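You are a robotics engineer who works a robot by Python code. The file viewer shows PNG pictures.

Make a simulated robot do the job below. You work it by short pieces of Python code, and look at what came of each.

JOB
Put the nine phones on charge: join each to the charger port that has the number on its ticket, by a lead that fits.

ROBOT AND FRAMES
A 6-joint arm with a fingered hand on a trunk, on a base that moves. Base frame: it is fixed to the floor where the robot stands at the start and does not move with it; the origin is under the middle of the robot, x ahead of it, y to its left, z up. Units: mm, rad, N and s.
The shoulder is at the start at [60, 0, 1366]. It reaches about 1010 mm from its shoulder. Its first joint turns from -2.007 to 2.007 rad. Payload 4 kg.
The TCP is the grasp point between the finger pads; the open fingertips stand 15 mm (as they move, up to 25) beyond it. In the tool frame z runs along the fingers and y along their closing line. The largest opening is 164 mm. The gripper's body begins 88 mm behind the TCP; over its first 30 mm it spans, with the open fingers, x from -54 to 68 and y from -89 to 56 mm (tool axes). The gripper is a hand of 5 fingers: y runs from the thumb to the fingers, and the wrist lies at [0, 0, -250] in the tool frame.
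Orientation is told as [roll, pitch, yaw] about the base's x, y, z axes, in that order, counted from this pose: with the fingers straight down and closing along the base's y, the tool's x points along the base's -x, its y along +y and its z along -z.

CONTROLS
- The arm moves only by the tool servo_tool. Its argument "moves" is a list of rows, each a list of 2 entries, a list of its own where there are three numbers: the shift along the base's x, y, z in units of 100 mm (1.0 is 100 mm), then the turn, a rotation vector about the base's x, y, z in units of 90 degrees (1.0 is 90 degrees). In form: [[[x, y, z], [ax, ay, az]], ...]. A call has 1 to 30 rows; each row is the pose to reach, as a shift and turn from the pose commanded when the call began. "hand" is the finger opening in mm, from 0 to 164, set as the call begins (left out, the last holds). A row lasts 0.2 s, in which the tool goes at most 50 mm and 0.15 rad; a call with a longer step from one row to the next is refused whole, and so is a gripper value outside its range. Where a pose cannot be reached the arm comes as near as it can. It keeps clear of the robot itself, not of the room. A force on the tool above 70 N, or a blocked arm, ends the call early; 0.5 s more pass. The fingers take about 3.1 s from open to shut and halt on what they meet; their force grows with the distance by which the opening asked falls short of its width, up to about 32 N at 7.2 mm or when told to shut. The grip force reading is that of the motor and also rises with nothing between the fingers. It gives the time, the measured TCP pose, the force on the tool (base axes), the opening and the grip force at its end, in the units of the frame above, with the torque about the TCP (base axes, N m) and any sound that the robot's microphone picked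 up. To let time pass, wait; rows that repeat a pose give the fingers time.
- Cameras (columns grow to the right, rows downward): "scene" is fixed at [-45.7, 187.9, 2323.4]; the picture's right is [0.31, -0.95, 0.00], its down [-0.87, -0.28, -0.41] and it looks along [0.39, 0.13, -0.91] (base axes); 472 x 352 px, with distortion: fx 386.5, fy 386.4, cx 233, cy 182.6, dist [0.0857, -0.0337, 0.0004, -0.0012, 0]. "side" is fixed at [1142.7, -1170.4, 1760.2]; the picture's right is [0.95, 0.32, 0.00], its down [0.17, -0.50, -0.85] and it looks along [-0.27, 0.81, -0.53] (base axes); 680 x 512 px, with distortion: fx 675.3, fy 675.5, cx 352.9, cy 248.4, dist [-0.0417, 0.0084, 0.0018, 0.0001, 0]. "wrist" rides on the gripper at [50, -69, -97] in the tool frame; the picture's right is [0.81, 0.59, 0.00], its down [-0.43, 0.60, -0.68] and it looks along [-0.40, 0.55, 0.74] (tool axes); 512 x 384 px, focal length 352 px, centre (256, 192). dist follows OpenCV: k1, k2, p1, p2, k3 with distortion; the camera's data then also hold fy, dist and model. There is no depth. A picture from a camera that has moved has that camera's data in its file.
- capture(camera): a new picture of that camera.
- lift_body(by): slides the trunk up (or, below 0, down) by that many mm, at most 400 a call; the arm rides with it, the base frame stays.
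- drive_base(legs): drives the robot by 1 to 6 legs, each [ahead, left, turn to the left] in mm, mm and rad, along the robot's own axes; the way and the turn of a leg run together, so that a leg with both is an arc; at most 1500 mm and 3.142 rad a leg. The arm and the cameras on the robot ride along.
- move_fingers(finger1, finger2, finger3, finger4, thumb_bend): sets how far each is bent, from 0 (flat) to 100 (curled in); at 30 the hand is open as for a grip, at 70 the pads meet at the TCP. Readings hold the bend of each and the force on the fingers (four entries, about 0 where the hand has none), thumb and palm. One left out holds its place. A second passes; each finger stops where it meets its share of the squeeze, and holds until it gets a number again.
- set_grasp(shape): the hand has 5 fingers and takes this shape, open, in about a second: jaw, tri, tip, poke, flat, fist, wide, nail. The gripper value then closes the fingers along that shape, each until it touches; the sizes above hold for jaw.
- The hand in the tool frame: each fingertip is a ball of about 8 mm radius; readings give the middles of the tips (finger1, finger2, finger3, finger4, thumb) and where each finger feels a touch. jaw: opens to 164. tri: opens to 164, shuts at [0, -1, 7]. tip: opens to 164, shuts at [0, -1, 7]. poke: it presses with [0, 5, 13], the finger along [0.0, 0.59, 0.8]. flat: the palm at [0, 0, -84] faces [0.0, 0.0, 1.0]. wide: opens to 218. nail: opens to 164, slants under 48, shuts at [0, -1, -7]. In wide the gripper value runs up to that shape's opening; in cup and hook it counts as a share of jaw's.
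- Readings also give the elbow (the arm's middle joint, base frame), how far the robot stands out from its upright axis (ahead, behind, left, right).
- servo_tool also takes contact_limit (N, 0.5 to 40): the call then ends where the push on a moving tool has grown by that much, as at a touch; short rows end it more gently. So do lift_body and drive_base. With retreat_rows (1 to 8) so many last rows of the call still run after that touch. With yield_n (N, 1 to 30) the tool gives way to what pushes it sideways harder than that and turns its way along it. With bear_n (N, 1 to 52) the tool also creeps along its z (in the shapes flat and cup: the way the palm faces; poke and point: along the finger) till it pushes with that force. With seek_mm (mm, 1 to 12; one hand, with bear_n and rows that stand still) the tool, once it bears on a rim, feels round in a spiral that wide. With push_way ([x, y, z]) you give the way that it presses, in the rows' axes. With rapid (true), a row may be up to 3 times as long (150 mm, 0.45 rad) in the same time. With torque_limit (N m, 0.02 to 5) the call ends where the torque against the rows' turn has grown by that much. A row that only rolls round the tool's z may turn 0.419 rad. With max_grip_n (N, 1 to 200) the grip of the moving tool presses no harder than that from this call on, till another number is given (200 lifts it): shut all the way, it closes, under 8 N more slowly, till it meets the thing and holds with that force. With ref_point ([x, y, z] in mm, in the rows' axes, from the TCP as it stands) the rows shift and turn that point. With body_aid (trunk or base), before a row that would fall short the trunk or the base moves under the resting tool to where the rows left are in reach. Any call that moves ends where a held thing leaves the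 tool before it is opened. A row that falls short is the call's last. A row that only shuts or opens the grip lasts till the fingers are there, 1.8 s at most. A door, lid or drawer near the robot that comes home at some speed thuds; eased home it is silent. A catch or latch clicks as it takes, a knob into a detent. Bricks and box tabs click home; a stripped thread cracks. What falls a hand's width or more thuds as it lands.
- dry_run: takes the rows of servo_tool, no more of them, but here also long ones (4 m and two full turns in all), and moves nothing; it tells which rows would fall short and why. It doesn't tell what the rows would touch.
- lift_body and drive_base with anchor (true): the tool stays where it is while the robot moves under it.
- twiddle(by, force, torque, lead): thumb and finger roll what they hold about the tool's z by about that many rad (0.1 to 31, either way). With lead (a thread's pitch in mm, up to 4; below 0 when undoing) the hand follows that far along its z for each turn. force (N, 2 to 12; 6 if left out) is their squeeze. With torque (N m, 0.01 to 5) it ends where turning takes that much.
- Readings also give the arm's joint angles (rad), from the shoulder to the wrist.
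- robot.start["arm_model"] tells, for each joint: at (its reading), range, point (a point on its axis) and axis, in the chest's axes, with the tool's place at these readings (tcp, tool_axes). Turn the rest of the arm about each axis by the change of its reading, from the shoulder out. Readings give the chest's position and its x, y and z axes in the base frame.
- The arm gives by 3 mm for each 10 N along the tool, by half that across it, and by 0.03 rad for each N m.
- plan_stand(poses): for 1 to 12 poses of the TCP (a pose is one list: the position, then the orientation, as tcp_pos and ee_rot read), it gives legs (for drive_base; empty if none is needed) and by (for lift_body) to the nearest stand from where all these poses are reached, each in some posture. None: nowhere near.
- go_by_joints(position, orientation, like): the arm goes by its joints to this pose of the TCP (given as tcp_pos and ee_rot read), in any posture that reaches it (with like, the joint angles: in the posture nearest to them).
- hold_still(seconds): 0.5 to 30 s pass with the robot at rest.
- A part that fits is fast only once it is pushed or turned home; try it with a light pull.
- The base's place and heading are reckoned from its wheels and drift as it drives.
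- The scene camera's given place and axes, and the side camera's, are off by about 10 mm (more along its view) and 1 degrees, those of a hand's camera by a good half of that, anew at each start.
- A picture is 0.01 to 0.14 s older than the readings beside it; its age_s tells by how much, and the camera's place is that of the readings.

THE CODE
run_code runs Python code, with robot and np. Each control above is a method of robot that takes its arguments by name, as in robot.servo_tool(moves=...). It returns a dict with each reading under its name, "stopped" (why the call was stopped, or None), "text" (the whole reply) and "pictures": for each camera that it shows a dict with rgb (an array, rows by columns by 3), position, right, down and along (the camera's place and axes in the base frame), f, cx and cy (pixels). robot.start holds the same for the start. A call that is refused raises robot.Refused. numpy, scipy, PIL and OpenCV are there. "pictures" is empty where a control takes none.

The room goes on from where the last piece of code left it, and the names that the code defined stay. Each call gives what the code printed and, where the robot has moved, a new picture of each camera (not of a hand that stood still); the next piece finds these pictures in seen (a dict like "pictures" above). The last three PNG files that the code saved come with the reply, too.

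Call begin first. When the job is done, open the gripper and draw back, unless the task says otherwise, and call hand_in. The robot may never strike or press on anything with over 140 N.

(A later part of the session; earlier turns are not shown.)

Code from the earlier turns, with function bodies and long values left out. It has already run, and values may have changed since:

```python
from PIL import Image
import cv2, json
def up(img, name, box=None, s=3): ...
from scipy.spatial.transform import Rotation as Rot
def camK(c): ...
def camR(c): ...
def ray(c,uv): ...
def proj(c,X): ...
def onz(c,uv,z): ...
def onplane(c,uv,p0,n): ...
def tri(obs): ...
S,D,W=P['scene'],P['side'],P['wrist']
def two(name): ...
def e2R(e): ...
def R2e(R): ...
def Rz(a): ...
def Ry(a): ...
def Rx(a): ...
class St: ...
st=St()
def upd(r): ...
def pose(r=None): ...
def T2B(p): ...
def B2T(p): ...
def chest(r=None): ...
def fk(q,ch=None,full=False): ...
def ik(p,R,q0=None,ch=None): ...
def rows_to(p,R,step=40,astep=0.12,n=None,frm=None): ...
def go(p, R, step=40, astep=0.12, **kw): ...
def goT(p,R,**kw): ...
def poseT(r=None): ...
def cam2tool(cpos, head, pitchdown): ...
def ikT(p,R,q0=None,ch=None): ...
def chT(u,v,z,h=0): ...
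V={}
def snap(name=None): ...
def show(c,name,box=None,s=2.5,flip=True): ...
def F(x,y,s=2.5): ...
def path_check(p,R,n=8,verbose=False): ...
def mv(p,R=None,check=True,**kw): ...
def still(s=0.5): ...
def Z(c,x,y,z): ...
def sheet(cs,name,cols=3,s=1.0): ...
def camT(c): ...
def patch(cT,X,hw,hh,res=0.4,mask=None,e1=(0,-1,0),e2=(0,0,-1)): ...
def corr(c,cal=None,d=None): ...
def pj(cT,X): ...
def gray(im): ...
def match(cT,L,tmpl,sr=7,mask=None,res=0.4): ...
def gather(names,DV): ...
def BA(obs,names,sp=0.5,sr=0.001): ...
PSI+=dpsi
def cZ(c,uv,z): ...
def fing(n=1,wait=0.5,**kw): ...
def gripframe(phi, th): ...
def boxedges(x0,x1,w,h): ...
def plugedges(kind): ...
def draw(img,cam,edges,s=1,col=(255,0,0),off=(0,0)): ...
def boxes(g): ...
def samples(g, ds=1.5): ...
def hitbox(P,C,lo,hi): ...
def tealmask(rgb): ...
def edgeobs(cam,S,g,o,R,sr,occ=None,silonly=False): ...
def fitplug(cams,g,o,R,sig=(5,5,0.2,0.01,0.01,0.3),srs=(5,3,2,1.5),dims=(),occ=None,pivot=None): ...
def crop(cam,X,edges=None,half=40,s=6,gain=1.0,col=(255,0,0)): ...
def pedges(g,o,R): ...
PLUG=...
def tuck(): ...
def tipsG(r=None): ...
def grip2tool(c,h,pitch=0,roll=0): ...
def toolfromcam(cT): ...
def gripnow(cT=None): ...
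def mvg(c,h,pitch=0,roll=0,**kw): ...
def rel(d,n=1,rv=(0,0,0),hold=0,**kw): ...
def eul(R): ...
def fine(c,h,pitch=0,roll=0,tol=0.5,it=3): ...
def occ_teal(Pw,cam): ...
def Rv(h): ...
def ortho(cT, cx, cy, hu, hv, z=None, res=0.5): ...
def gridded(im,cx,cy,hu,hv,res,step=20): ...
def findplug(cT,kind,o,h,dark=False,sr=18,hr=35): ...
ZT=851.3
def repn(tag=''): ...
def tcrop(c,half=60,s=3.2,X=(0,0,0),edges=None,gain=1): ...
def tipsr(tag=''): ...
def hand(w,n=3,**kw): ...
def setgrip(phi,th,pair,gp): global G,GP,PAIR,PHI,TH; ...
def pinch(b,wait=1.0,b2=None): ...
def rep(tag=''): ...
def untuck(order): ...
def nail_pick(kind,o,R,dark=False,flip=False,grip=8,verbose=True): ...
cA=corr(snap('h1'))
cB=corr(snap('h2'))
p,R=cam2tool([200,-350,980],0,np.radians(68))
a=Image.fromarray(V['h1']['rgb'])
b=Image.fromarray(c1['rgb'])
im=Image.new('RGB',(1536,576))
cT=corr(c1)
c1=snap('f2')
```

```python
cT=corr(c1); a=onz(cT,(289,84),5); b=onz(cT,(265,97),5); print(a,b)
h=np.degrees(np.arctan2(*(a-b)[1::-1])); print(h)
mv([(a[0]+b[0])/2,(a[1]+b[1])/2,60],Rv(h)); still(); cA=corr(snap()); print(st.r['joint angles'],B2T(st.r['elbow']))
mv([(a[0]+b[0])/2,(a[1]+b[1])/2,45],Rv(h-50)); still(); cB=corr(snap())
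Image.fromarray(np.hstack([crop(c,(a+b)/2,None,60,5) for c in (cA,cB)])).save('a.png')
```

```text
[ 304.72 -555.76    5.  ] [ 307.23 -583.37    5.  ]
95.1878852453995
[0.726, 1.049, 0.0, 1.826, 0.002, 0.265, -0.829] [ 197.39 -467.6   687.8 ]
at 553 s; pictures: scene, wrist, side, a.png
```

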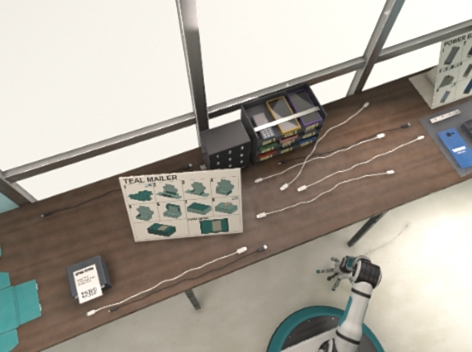

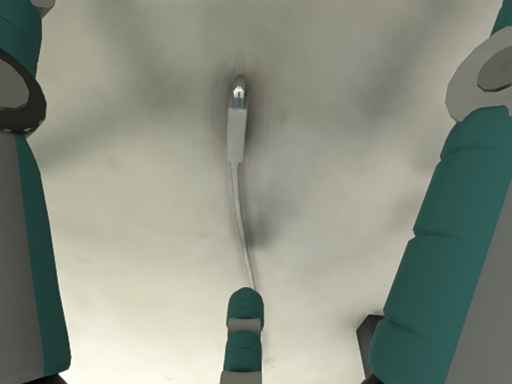

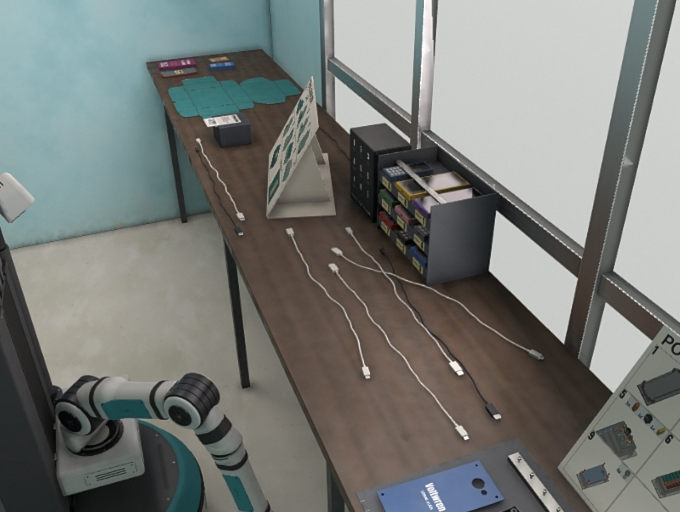

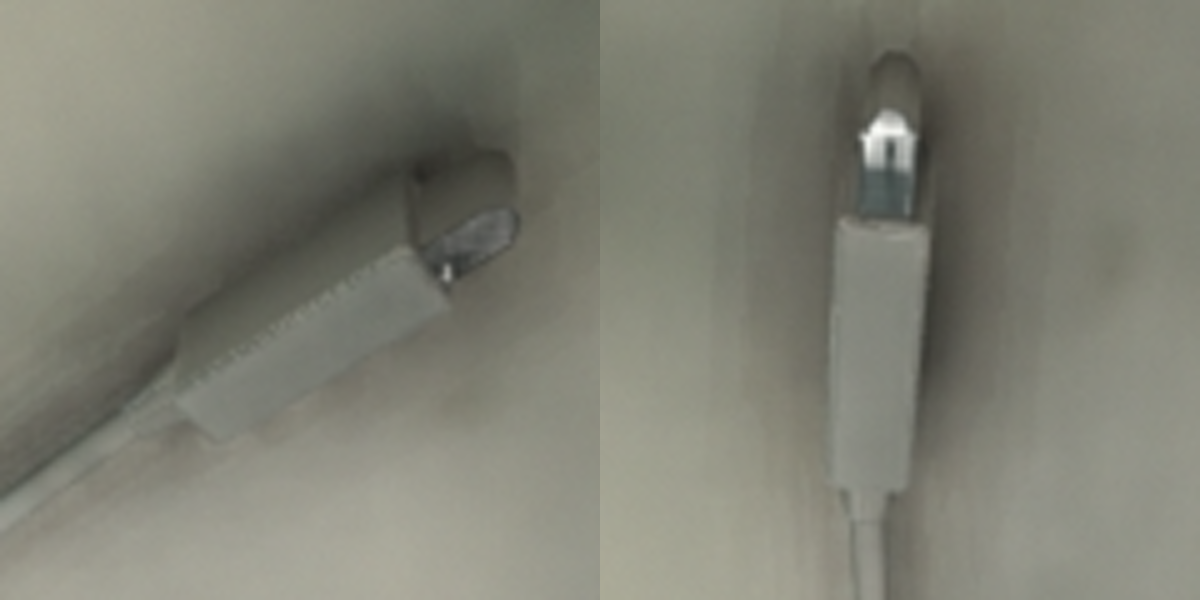

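```python
PLUG['Ae']=dict(L=27.8,w=7.4,h=15.7,l=9.5,mw=4.5,mh=12)
X1,e=tri([(cA,(pj(cA,(a+b)/2)-60+np.array([430,278])/5)),(cB,(pj(cB,(a+b)/2)-60+np.array([882-600,222])/5))]); print(X1,e)
o=X1-[0,0,7.8]
o,R,gg,info=fitplug([cA,cB],PLUG['Ae'],o,Rz(np.radians(h)),sig=(3,3,3,.1,.1,.2),srs=(4,3,2,1.5)); print(o,eul(R),info['n'],info['rms'])
Image.fromarray(np.hstack([crop(c,(a+b)/2,pedges(gg,o,R),60,4) for c in (cA,cB)])).save('a.png')
```

```text
[ 302.87 -553.5    19.72] [0.1, 0.1]
[ 303.36 -553.98   10.15] [-6.46  0.62 94.01] 107 0.64
at 553 s; pictures: a.png
```

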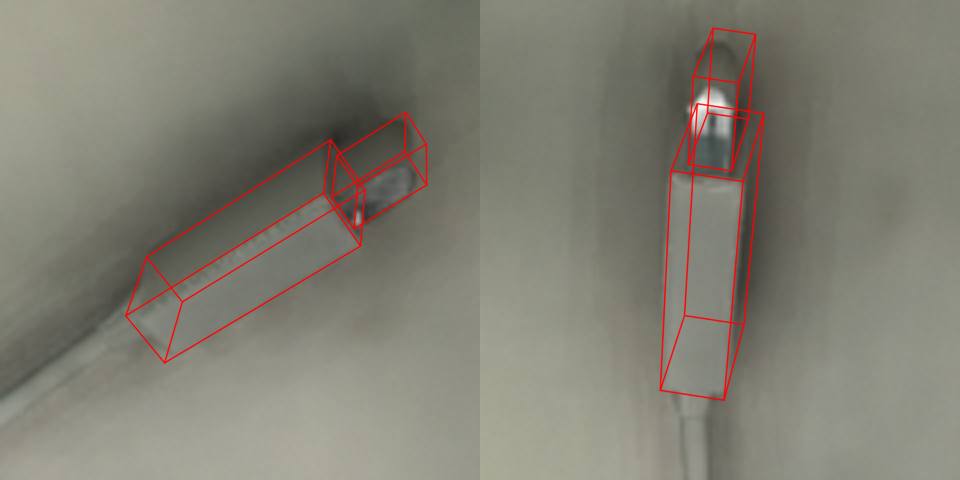

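```python
ZT0=ZT; ZT=2.3
Rr=Rz(np.radians(eul(R)[2])); ok=nail_pick('Ae',o,Rr,grip=10); ZT=ZT0; print(ok)
c=snap(); Image.fromarray(tcrop(c,60,4)).save('a.png')
if ok:
    mv([240,-560,240],Rv(95),step=25); still(); repn()
```

```text
picked p [ 304.65 -567.96   25.3 ] w 7.0 gf 10.1 ff [0.0, 6.5, 5.9, 0.1, 8.6, 0.0] F [ 0.13 -0.1  -0.3 ] tips [7.3, 9.7, -7.6] [-6.9, 11.0, -7.7] [0.6, -10.6, -8.2] [[5.7, 4.5, -3.5], [-4.9, 5.1, -3.8], [-0.2, -4.9, -4.5]] 
True
 p [ 239.45 -559.82  238.9 ] w 7.0 gf 10.7 ff [0.1, 6.7, 5.8, 0.1, 8.6, 0.0] F [-0.16  0.09 -0.17] tips [7.3, 9.7, -7.6] [-6.9, 11.0, -7.7] [0.6, -10.6, -8.2] [[5.0, 4.7, -4.4], [-5.2, 4.9, -3.9], [0.5, -5.0, -5.7]]
at 568 s; pictures: scene, wrist, side, a.png
```

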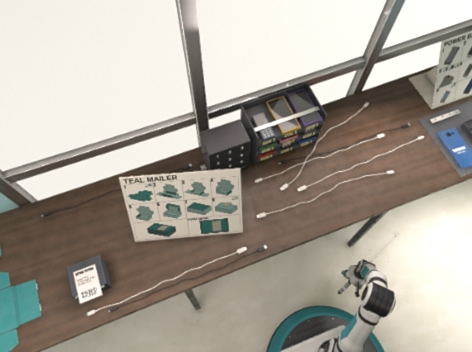

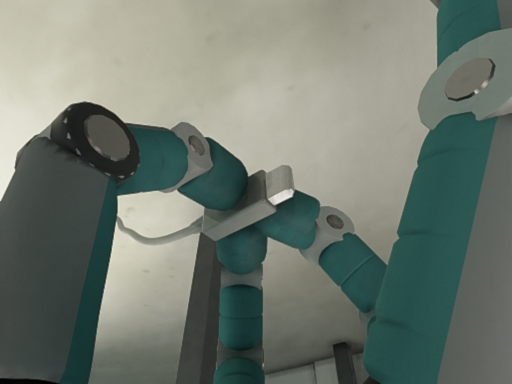

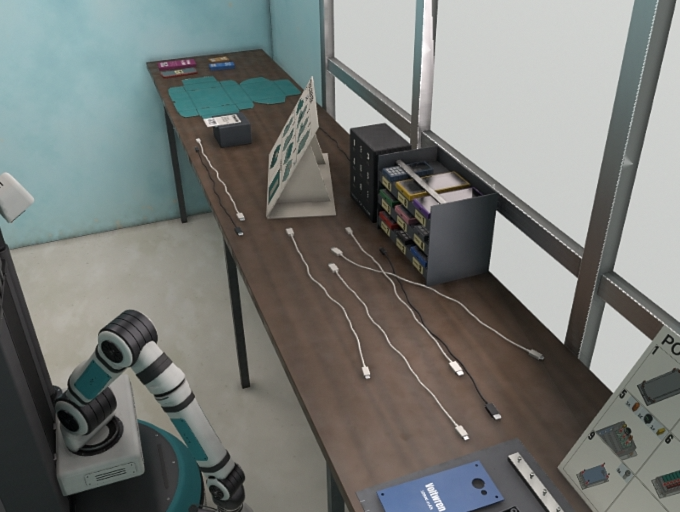

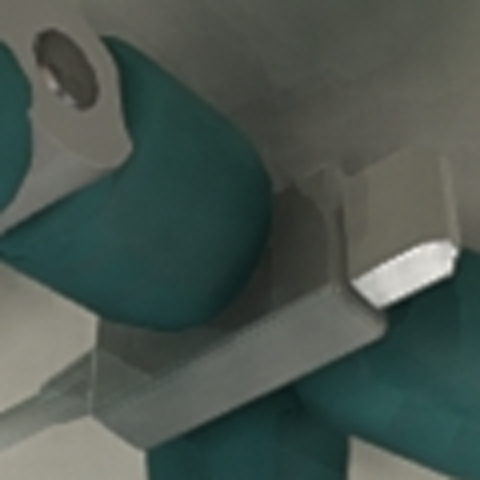

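```python
for by in (310,310,200):
    r=upd(robot.lift_body(by=by)); print(r['stopped'],poseT()[0],r['grip_width'])
mv([240,-480,1150],Rv(180),step=20,astep=0.08); still(1); repn()
ims=[]
for i in range(3):
    d=robot.capture(camera='side')['pictures']['side']; ims.append(cv2.resize(d['rgb'][120:512,60:330],None,fx=1.8,fy=1.8,interpolation=cv2.INTER_CUBIC)); still(1.3)
Image.fromarray(np.hstack(ims)).save('a.png')
```

```text
None [ 240.44 -559.74  548.3 ] 6.7
None [ 240.29 -558.83  857.8 ] 6.6
None [ 239.61 -560.87 1057.  ] 6.6
 p [ 240.21 -477.15 1152.7 ] w 6.6 gf 9.8 ff [0.0, 7.1, 6.5, 0.0, 8.7, 0.0] F [ 0.2   0.04 -0.28] tips [6.9, 8.7, -7.7] [-6.9, 11.0, -7.7] [-0.1, -10.2, -7.1] [[4.0, 5.4, -4.8], [-4.8, 5.3, -3.5], [0.5, -5.2, -5.4]]
at 593 s; pictures: scene, wrist, side, a.png
```

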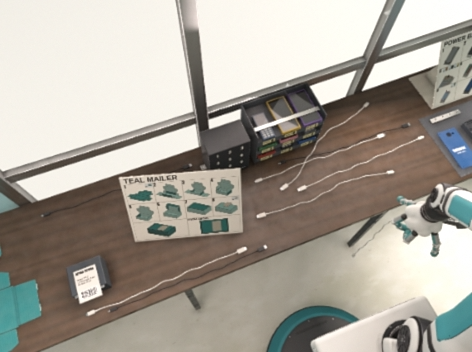

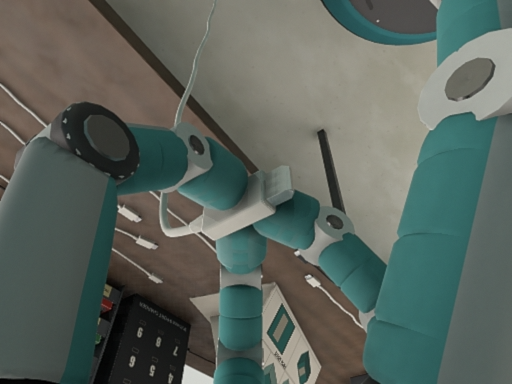

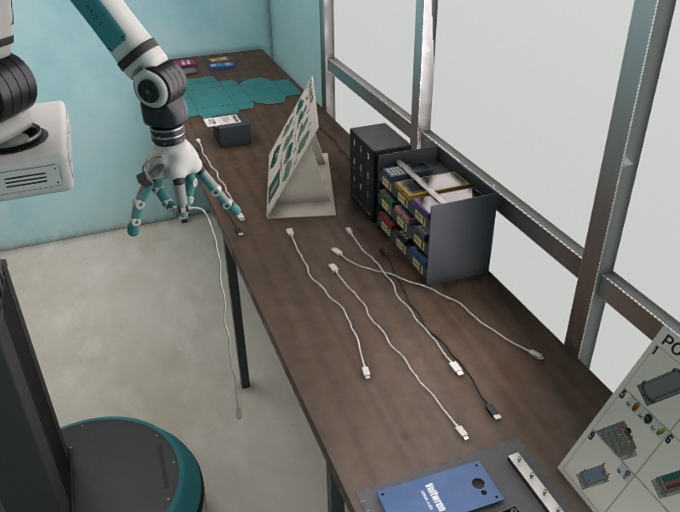

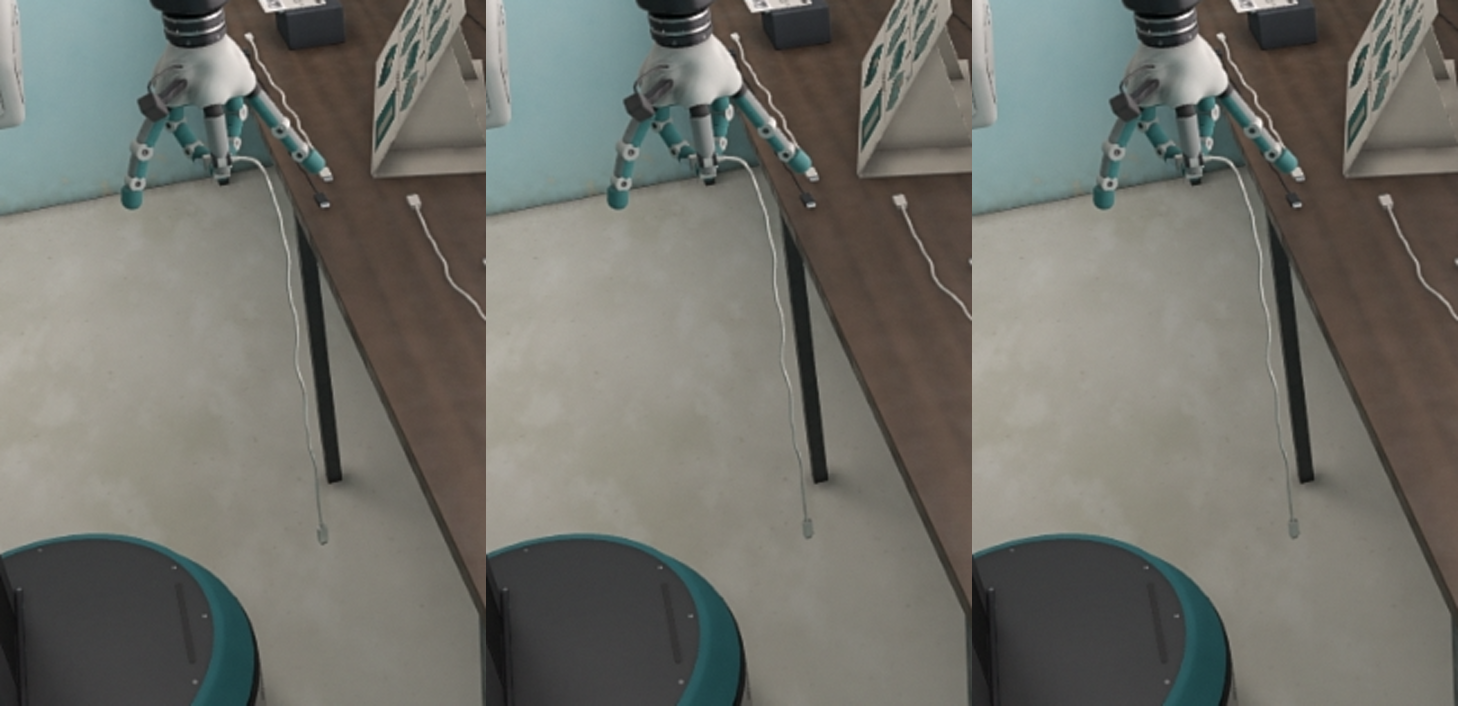

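```python
def baseT():
    x,y,hd=st.r['robot x, y, heading']; return np.r_[B2T([x,y,0])[:2],np.degrees(hd-PSI)]
def drive_to(u,v,**kw):
    b=baseT(); d=Rz(-np.radians(b[2]))@np.array([u-b[0],v-b[1],0]); return upd(robot.drive_base(legs=[[float(d[0]),float(d[1]),0.]],**kw))
mv([260,-400,1100],Rv(90),step=25,astep=0.1); mv([300,-320,1050],Rv(10),step=25,astep=0.1)
r=drive_to(0,-450); print(r['stopped'],baseT(),poseT()[0])
upd(robot.lift_body(by=-120))
mv([480,-520,920],Rv(0),step=15); mv([620,-560,900],Rv(-25),step=15); mv([720,-640,890],Rv(-45),step=15); still(); repn(); print(st.r['joint angles'])
d=robot.capture(camera='side')['pictures']['side']; up(d['rgb'],'a.png',(200,200,560,470),3)
```

```text
None [   5.36 -456.92   -0.65] [ 407.87 -523.4  1048.5 ]
 p [ 718.47 -638.87  892.2 ] w 6.8 gf 10.3 ff [0.0, 7.0, 7.0, 0.1, 9.1, 0.0] F [-0.04  0.56 -0.27] tips [6.9, 8.7, -7.7] [-6.8, 9.7, -8.0] [-0.3, -10.5, -7.8] [[5.9, 5.3, -3.1], [-5.0, 4.8, -4.0], [-0.5, -5.4, -4.6]] 
[0.267, 1.131, 0.0, 1.096, 0.012, 0.913, 2.07]
at 614 s; pictures: scene, wrist, side, a.png
```

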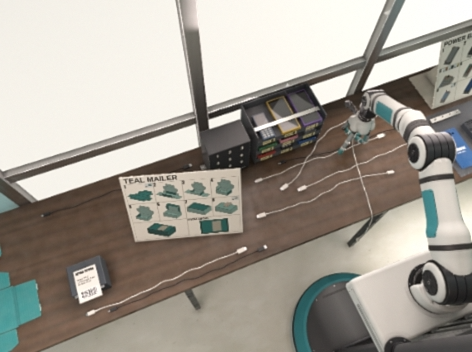

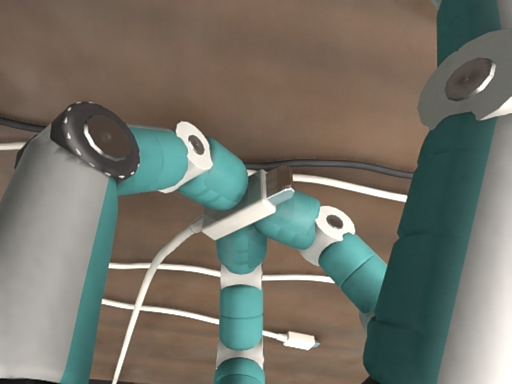

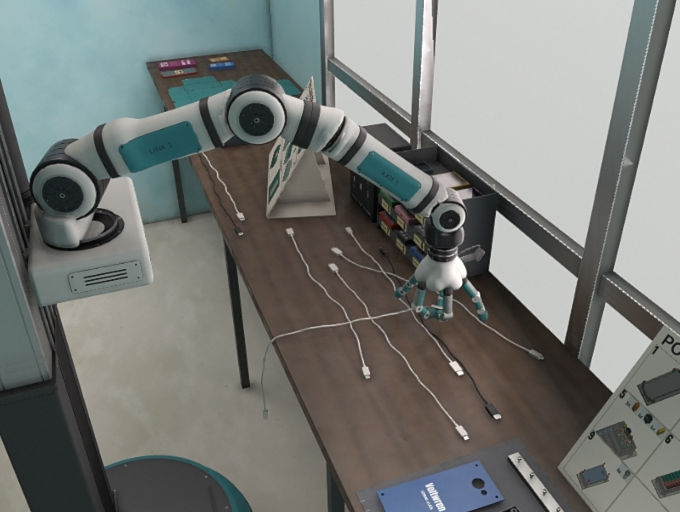

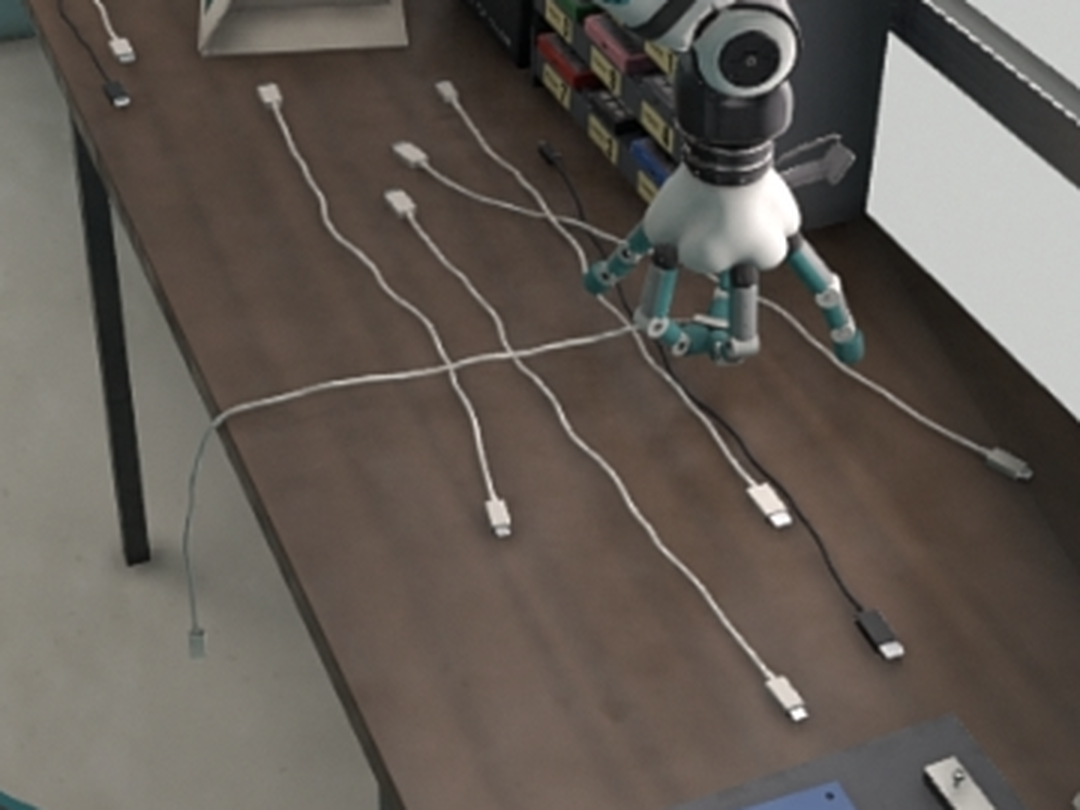

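```python
# refine the fixed cameras with points known in the table frame
def fixT(c): return camT(c)
ST,DT=camT(S),camT(D)
known=[([475.3,-198.5,857],(850/3,678/3),(594/2.2,548/2.2)),([545.3,-157,857],(799/3,641/3),(642/2.2,519/2.2)),([592.6,-339,857],(905/3,566/3),(733/2.2,589/2.2)),([532.5,-738,857],(1183/3,505/3),(827/2.2,835/2.2)),([737,-315,857],(847/3,487/3),(842/2.2,551/2.2))]
for X,a,b in known: print(X,onz(ST,a,857)[:2]-X[:2],onz(DT,b,857)[:2]-X[:2])
for nm,uv in [('pb base back',(1227/3,237/3)),('pb front',(1297/3,324/3)),('mat',(1257/3,357/3)),('mat front',(1385/3,528/3)),('back edge',(1050/3,288/3)),('back edge2',(1290/3,205/3)),('back edge L',(300/3,555/3)),('L9 r',(565/3,497/3)),('L9 l',(135/3,645/3)),('printer',(330/3,865/3)),('printer2',(305/3,790/3))]: print(nm,onz(ST,uv,ZT))
```

```text
[475.3, -198.5, 857] [-20.37   6.41] [-20.54  -1.33]
[545.3, -157, 857] [-17.96   5.95] [-19.76  -0.3 ]
[592.6, -339, 857] [-20.14   7.92] [-17.89  -0.09]
[532.5, -738, 857] [-21.47   8.56] [-15.15  -0.41]
[737, -315, 857] [-23.42   5.51] [-18.59   4.68]
pb base back [  889.75 -1041.11   851.3 ]
pb front [  710.83 -1047.52   851.3 ]
mat [ 683.4  -961.84  851.3 ]
mat front [ 379.69 -964.43  851.3 ]
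back edge [ 910.29 -744.77  851.3 ]
back edge2 [  905.36 -1163.01   851.3 ]
back edge L [904.39 433.13 851.3 ]
L9 r [852.64  66.78 851.3 ]
L9 l [857.29 662.15 851.3 ]
printer [482.23 499.56 851.3 ]
printer2 [583.96 505.64 851.3 ]
at 614 s; pictures: none, as the robot has not moved
```

```python
FIXOFF={'scene':np.array([20.5,-7,0]),'side':np.array([18.5,0,0])}
def fixcam(nm):
    c=camT(robot.capture(camera=nm)['pictures'][nm]); c['position']=c['position']+FIXOFF[nm]; return c
r=drive_to(45,-590,contact_limit=20); print(r['stopped'],baseT(),poseT()[0])
mv([785,-830,880],Rv(-40),step=8); still(1); repn()
d=fixcam('side'); up(d['rgb'],'a.png',(230,260,560,470),3.5)
```

```text
None [  43.17 -585.84   -0.48] [ 760.69 -772.03  891.7 ]
 p [ 782.14 -829.74  878.6 ] w 6.7 gf 9.6 ff [0.0, 7.0, 6.6, 0.0, 9.4, 0.0] F [-0.02  0.42 -0.13] tips [6.9, 8.7, -7.7] [-6.8, 9.7, -8.0] [-0.3, -10.5, -7.8] [[5.1, 4.1, -4.5], [-4.7, 5.5, -4.0], [0.2, -5.2, -4.9]]
at 621 s; pictures: scene, wrist, side, a.png
```

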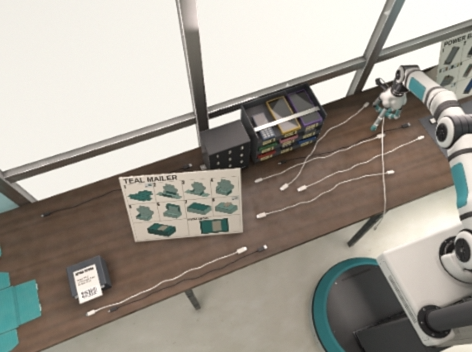

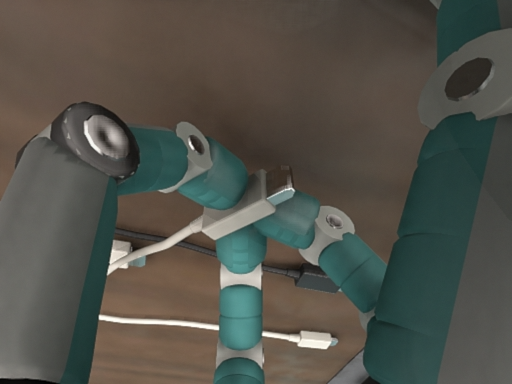

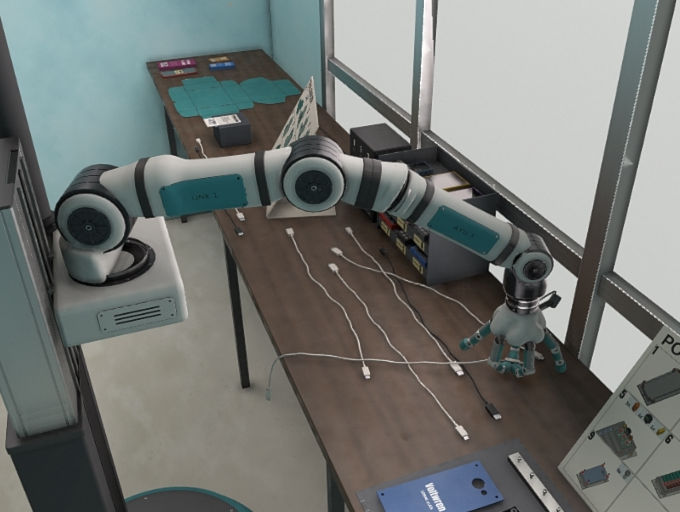

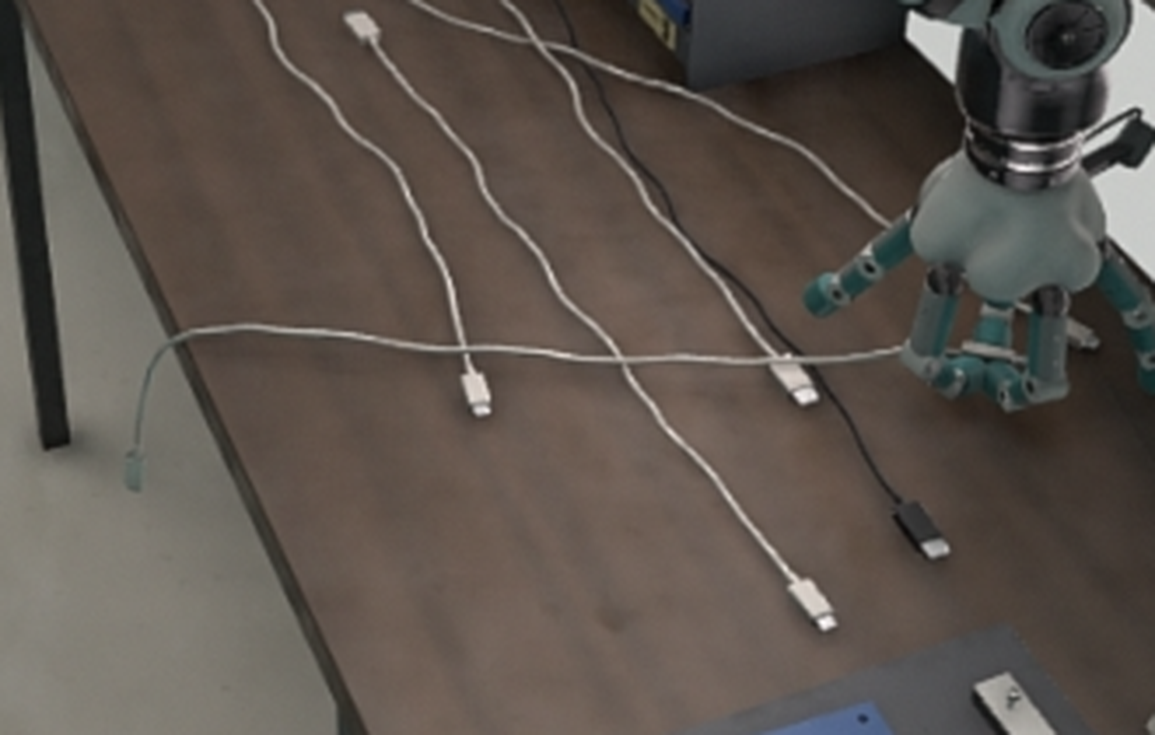

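```python
ims=[]
for tgt in [(810,-865),(820,-895),(825,-915)]:
    mv([*tgt,872],Rv(-52),step=6); still(1)
    d=fixcam('side'); ims.append(cv2.resize(d['rgb'][335:415,245:345],None,fx=5,fy=5,interpolation=cv2.INTER_CUBIC))
Image.fromarray(np.hstack(ims)).save('a.png'); repn()
```

```text
Traceback (most recent call last):
  File "code49", line 4, in <module>
    mv([*tgt,872],Rv(-52),step=6); still(1)
    ~~^^^^^^^^^^^^^^^^^^^^^^^^^^^
  File "code12", line 14, in mv
    if w>1.5 or mj>0.8: raise RuntimeError(f'unreachable {w:.1f} {mj:.2f} {q}')
                        ^^^^^^^^^^^^^^^^^^^^^^^^^^^^^^^^^^^^^^^^^^^^^^^^^^^^^^^
RuntimeError: unreachable 5.2 0.18 [0.36 1.62 0.   0.21 0.   1.3  2.1 ]
at 621 s; pictures: none, as the robot has not moved
```

```python
mv([770,-830,880],Rv(-52),step=6)
r=drive_to(55,-700,anchor=True); print(r['stopped'],baseT(),poseT()[0])
ims=[]
for tgt in [(805,-865),(815,-895),(818,-915)]:
    mv([*tgt,872],Rv(-52),step=6); still(1)
    d=fixcam('side'); ims.append(cv2.resize(d['rgb'][335:415,245:345],None,fx=5,fy=5,interpolation=cv2.INTER_CUBIC))
Image.fromarray(np.hstack(ims)).save('a.png'); repn()
```

```text
None [  54.83 -700.17   -0.54] [ 772.28 -829.8   881.2 ]
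 p [ 817.87 -916.75  871.9 ] w 6.7 gf 10.2 ff [0.0, 7.0, 6.8, 0.1, 9.3, 0.1] F [-0.26  0.06  0.01] tips [7.2, 9.2, -7.0] [-6.8, 9.7, -8.0] [-0.3, -10.5, -7.8] [[4.9, 4.8, -4.6], [-5.7, 4.4, -4.3], [-0.4, -5.1, -5.5]]
at 634 s; pictures: scene, wrist, side, a.png
```

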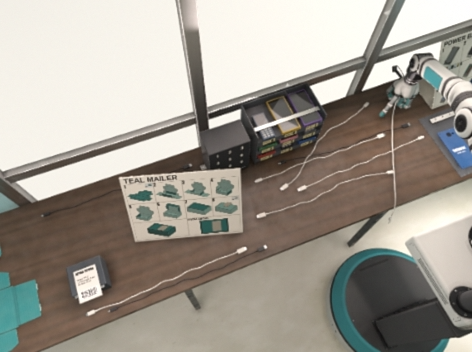

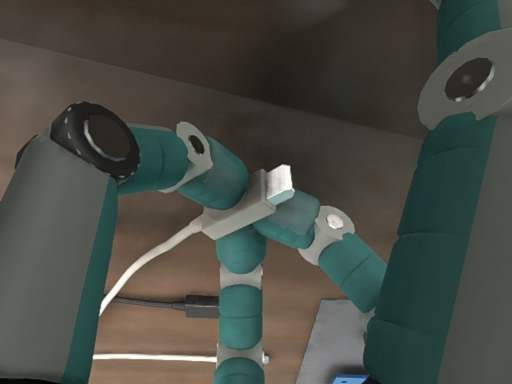

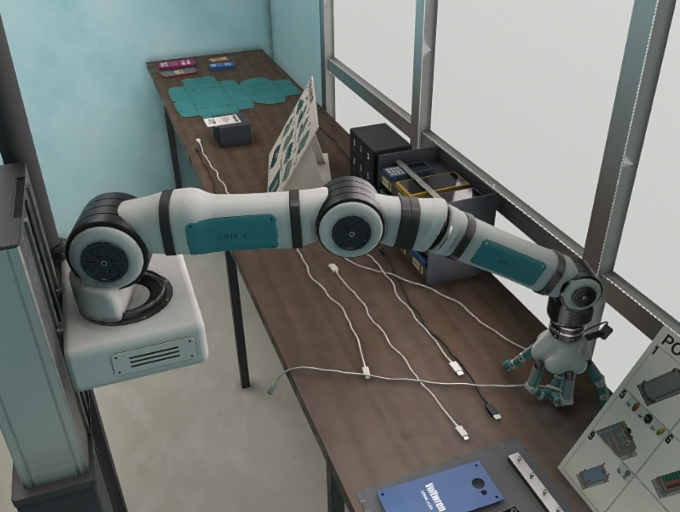

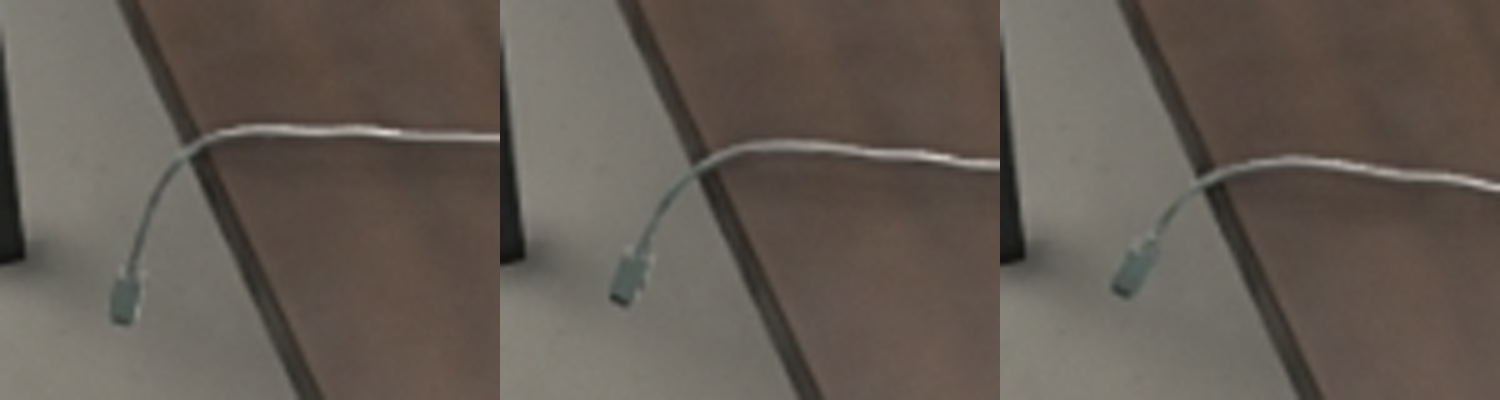

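```python
Rt=Rv(-66); mv([812,-938,872],Rt,step=6)
Rr=Rot.from_rotvec(Rt[:,0]*np.radians(30)).as_matrix()@Rt
if (Rr@[0,1,0])[2]>0: Rr=Rot.from_rotvec(Rt[:,0]*np.radians(-30)).as_matrix()@Rt
print(Rr[:,2]); mv([812,-938,866],Rr,step=6)
rel([0,0,-14],7,contact_limit=2); repn()
hand(45,4); still(1.5); repn(); rel([-15,0,60],4); still(2)
d=fixcam('side'); up(d['rgb'],'a.png',(240,320,600,460),3.5)
```

```text
[ 0.46  0.2  -0.87]
 p [ 811.59 -938.79  861.3 ] w 6.4 gf 9.8 ff [0.1, 7.5, 7.7, 0.1, 10.6, 0.0] F [-0.06 -1.    0.4 ] tips [6.8, 9.1, -8.8] [-6.8, 9.7, -8.0] [0.6, -10.4, -8.4] [[4.6, 4.6, -5.0], [-4.6, 4.3, -5.6], [0.7, -5.0, -6.3]] stopped in row 4: the force on the tool changed by as much as was asked; the commanded pose now lies on the row's line, as far along as the tool got
 p [ 811.42 -939.3   865.9 ] w 46.9 gf 0.0 ff [0.1, 6.6, 5.6, 0.0, 0.0, 0.1] F [-2.95  0.02 12.5 ] tips [16.2, 25.6, -8.3] [-16.4, 25.2, -8.3] [0.0, -31.5, -7.1] [[28.8, 46.8, -7.5], [-29.7, 45.4, -6.8]]
at 645 s; pictures: scene, wrist, side, a.png
```

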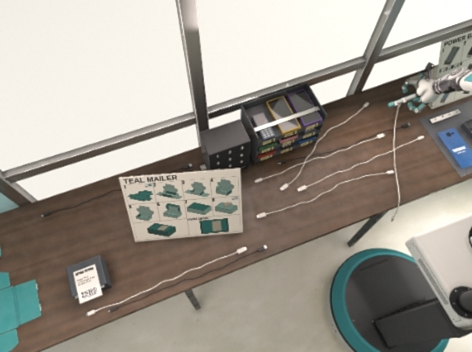

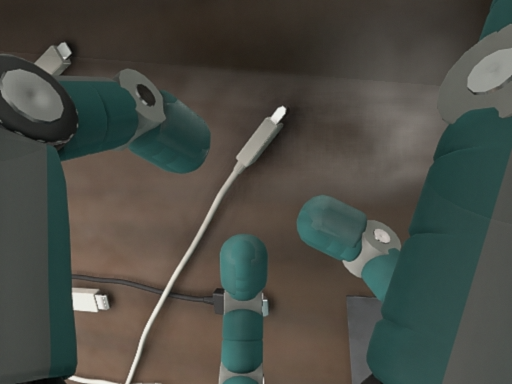

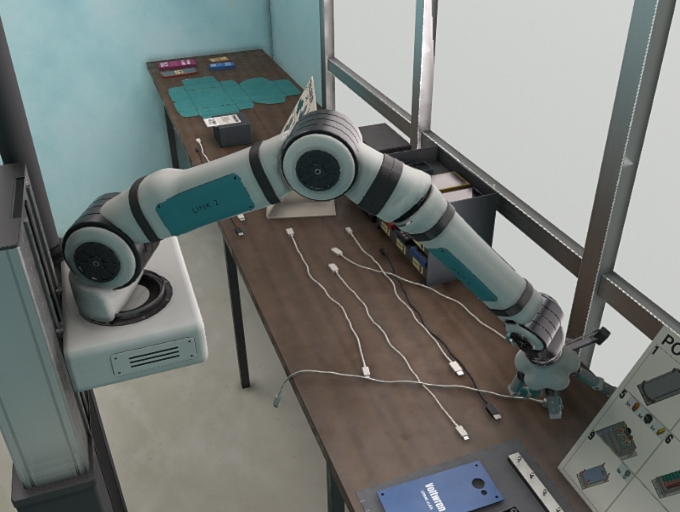

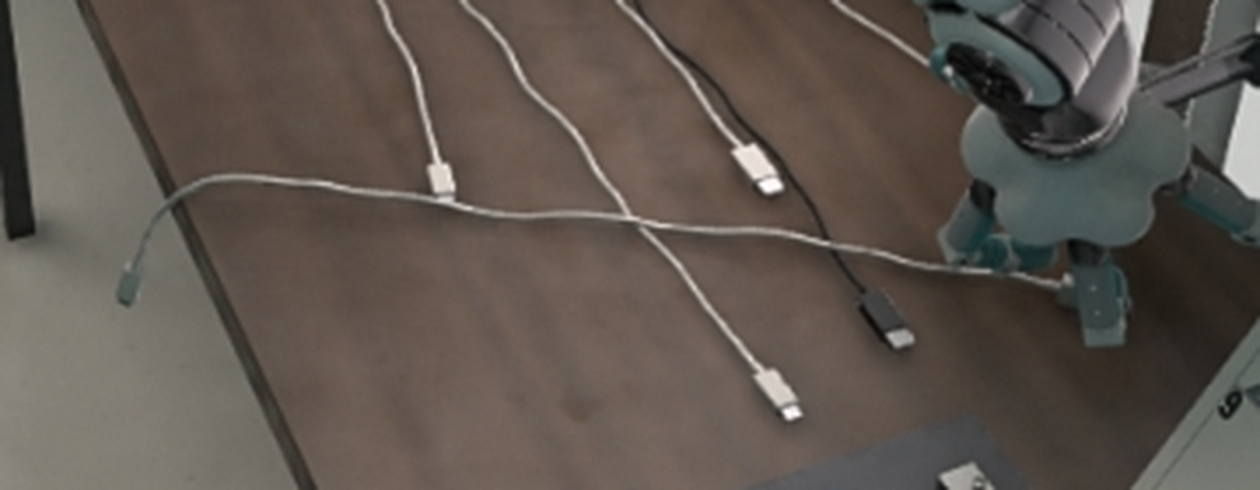

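```python
cT=corr(snap()); a=onz(cT,(273,123),ZT+14); b=onz(cT,(245,163),ZT+14); h=np.degrees(np.arctan2(*(a-b)[1::-1])); print(a,b,h)
mv([(a[0]+b[0])/2,(a[1]+b[1])/2,ZT+55],Rv(h),hand=70); still(1); cB=corr(snap())
o=a.copy(); o[2]=ZT+7.8
o,R,gg,info=fitplug([cT,cB],PLUG['Ae'],o,Rz(np.radians(h)),sig=(4,4,1,.1,.05,.2),srs=(6,4,3,2,1.5),occ=occ_teal); print(o,eul(R),info['n'],info['rms'])
Image.fromarray(np.hstack([crop(c,(a+b)/2,pedges(gg,o,R),50,3.5) for c in (cT,cB)])).save('a.png')
```

```text
[ 815.71 -939.13  865.3 ] [ 796.02 -921.11  865.3 ] -42.46622973574933
[ 816.51 -938.65  858.02] [ -0.79   1.88 -44.77] 191 0.46
at 648 s; pictures: scene, wrist, side, a.png
```

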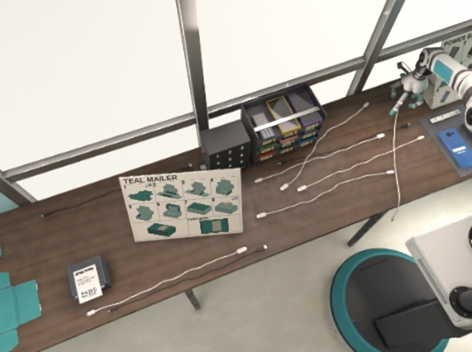

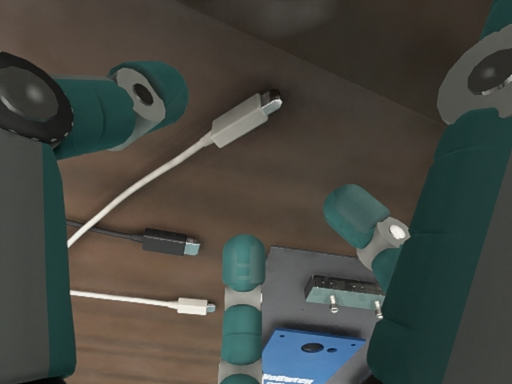

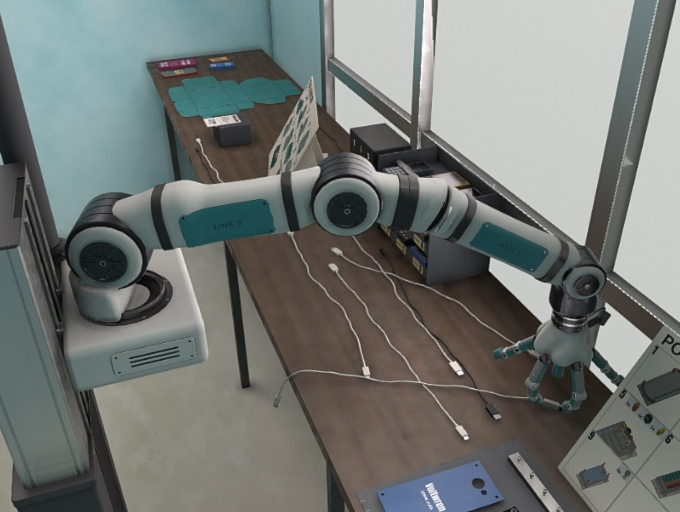

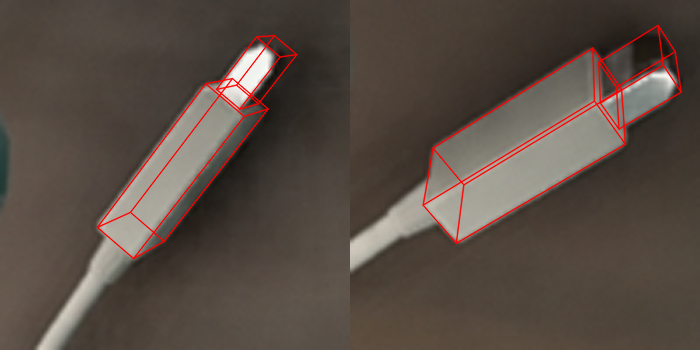

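```python
Rr=Rz(np.radians(eul(R)[2])); ok=nail_pick('Ae',o,Rr,grip=8); print(ok)
if ok:
    Rt=Rv(-55); mv([812,-935,ZT+40],Rt,step=8)
    Rr=Rot.from_rotvec(Rt[:,0]*np.radians(60)).as_matrix()@Rt
    if (Rr@[0,1,0])[2]>0: Rr=Rot.from_rotvec(Rt[:,0]*np.radians(-60)).as_matrix()@Rt
    mv([845,-935,ZT+44],Rr,step=6,astep=0.08); repn()
    hand(26,4); still(1.5); repn(); hand(34,3); rel([-25,0,50],4); still(1.5)
d=fixcam('side'); up(d['rgb'],'a.png',(240,320,600,460),3.5)
```

```text
picked p [ 806.96 -929.54  874.8 ] w 7.5 gf 7.6 ff [0.0, 5.8, 4.2, 0.0, 6.1, 0.0] F [-0.16  0.16  0.02] tips [6.8, 9.2, -8.1] [-7.3, 9.5, -7.9] [-0.5, -10.2, -8.6] [[5.4, 3.8, -4.0], [-3.2, 6.1, -6.5], [1.3, -4.9, -6.0]] 
True
 p [ 844.45 -933.93  895.5 ] w 7.8 gf 8.5 ff [0.0, 6.5, 4.8, 0.0, 6.3, 0.1] F [ 0.85  0.07 -0.4 ] tips [6.8, 9.2, -8.1] [-7.3, 9.5, -7.9] [-0.5, -10.2, -8.6] [[4.3, 4.0, -3.9], [-4.7, 5.6, -6.3], [1.8, -4.7, -5.9]] 
 p [ 844.45 -933.93  895.4 ] w 25.5 gf 0.1 ff [0.0, 0.0, 0.0, 0.1, 0.0, 0.0] F [-0.04  0.07  0.18] tips [12.2, 17.6, -6.6] [-12.3, 16.7, -6.8] [-0.3, -20.5, -6.7] []
at 672 s; pictures: scene, wrist, side, a.png
```

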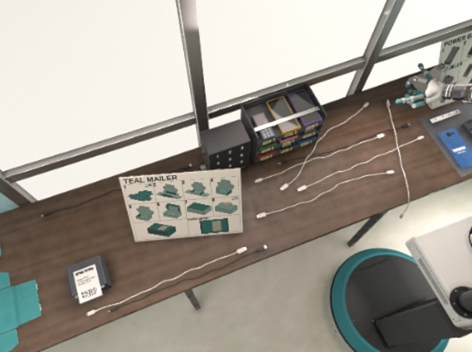

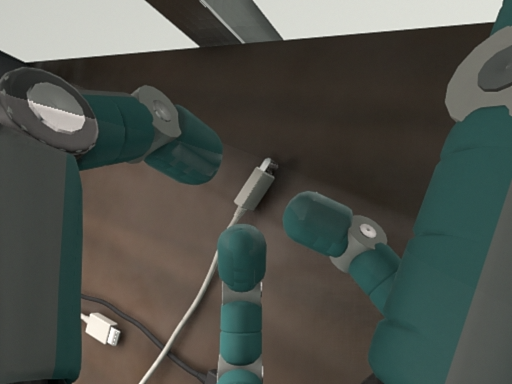

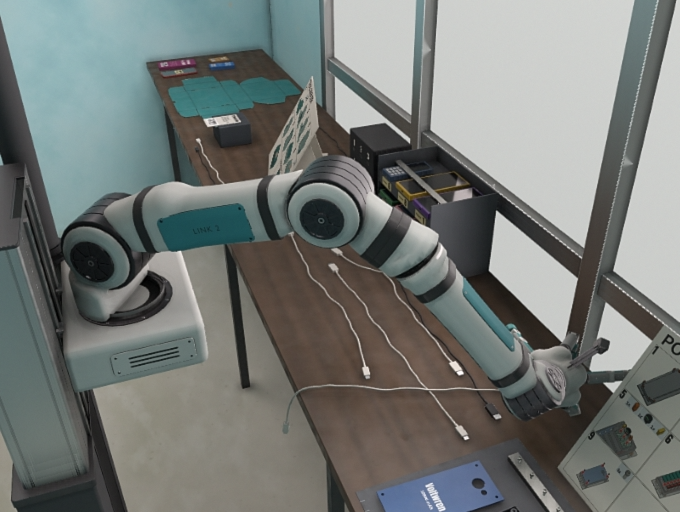

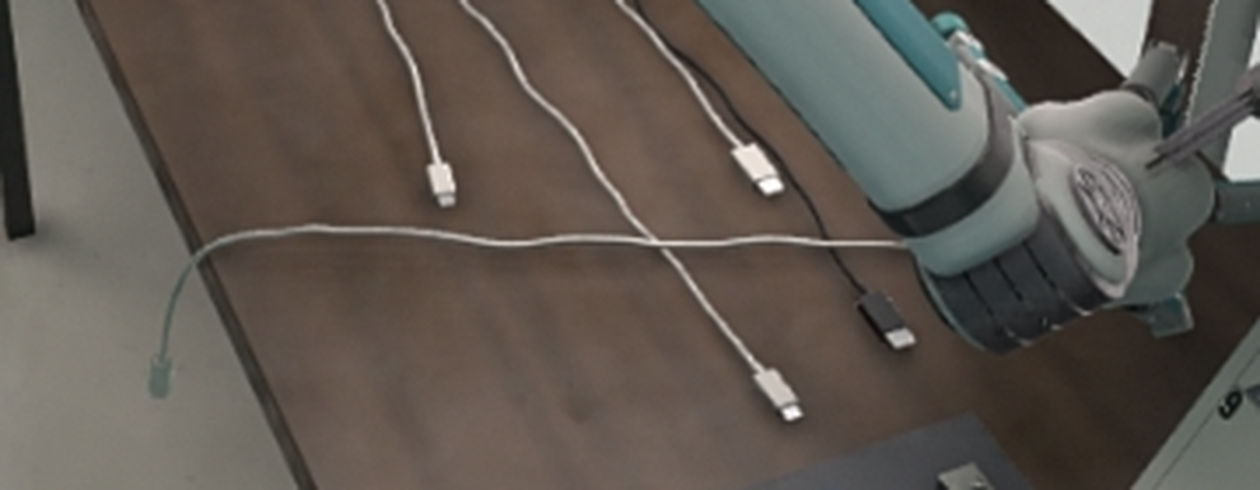

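```python
cT=corr(snap()); a=onz(cT,(264,173),ZT+14); b=onz(cT,(243,205),ZT+14); h=np.degrees(np.arctan2(*(a-b)[1::-1])); print(a,b,h)
mv([(a[0]+b[0])/2-10,(a[1]+b[1])/2,ZT+75],Rv(h),hand=70); still(1); cB=corr(snap())
o=a.copy(); o[2]=ZT+7.8
o,R,gg,info=fitplug([cT,cB],PLUG['Ae'],o,Rz(np.radians(h)),sig=(4,4,1,.1,.05,.2),srs=(6,4,3,2,1.5),occ=occ_teal); print(o,eul(R),info['n'],info['rms'])
Image.fromarray(np.hstack([crop(c,(a+b)/2,pedges(gg,o,R),50,3.5) for c in (cT,cB)])).save('a.png')
```

```text
[ 840.63 -894.23  865.3 ] [ 817.81 -884.47  865.3 ] -23.15556495035982
[ 842.49 -893.74  862.82] [  1.36   3.18 -20.71] 131 0.51
at 676 s; pictures: scene, wrist, side, a.png
```

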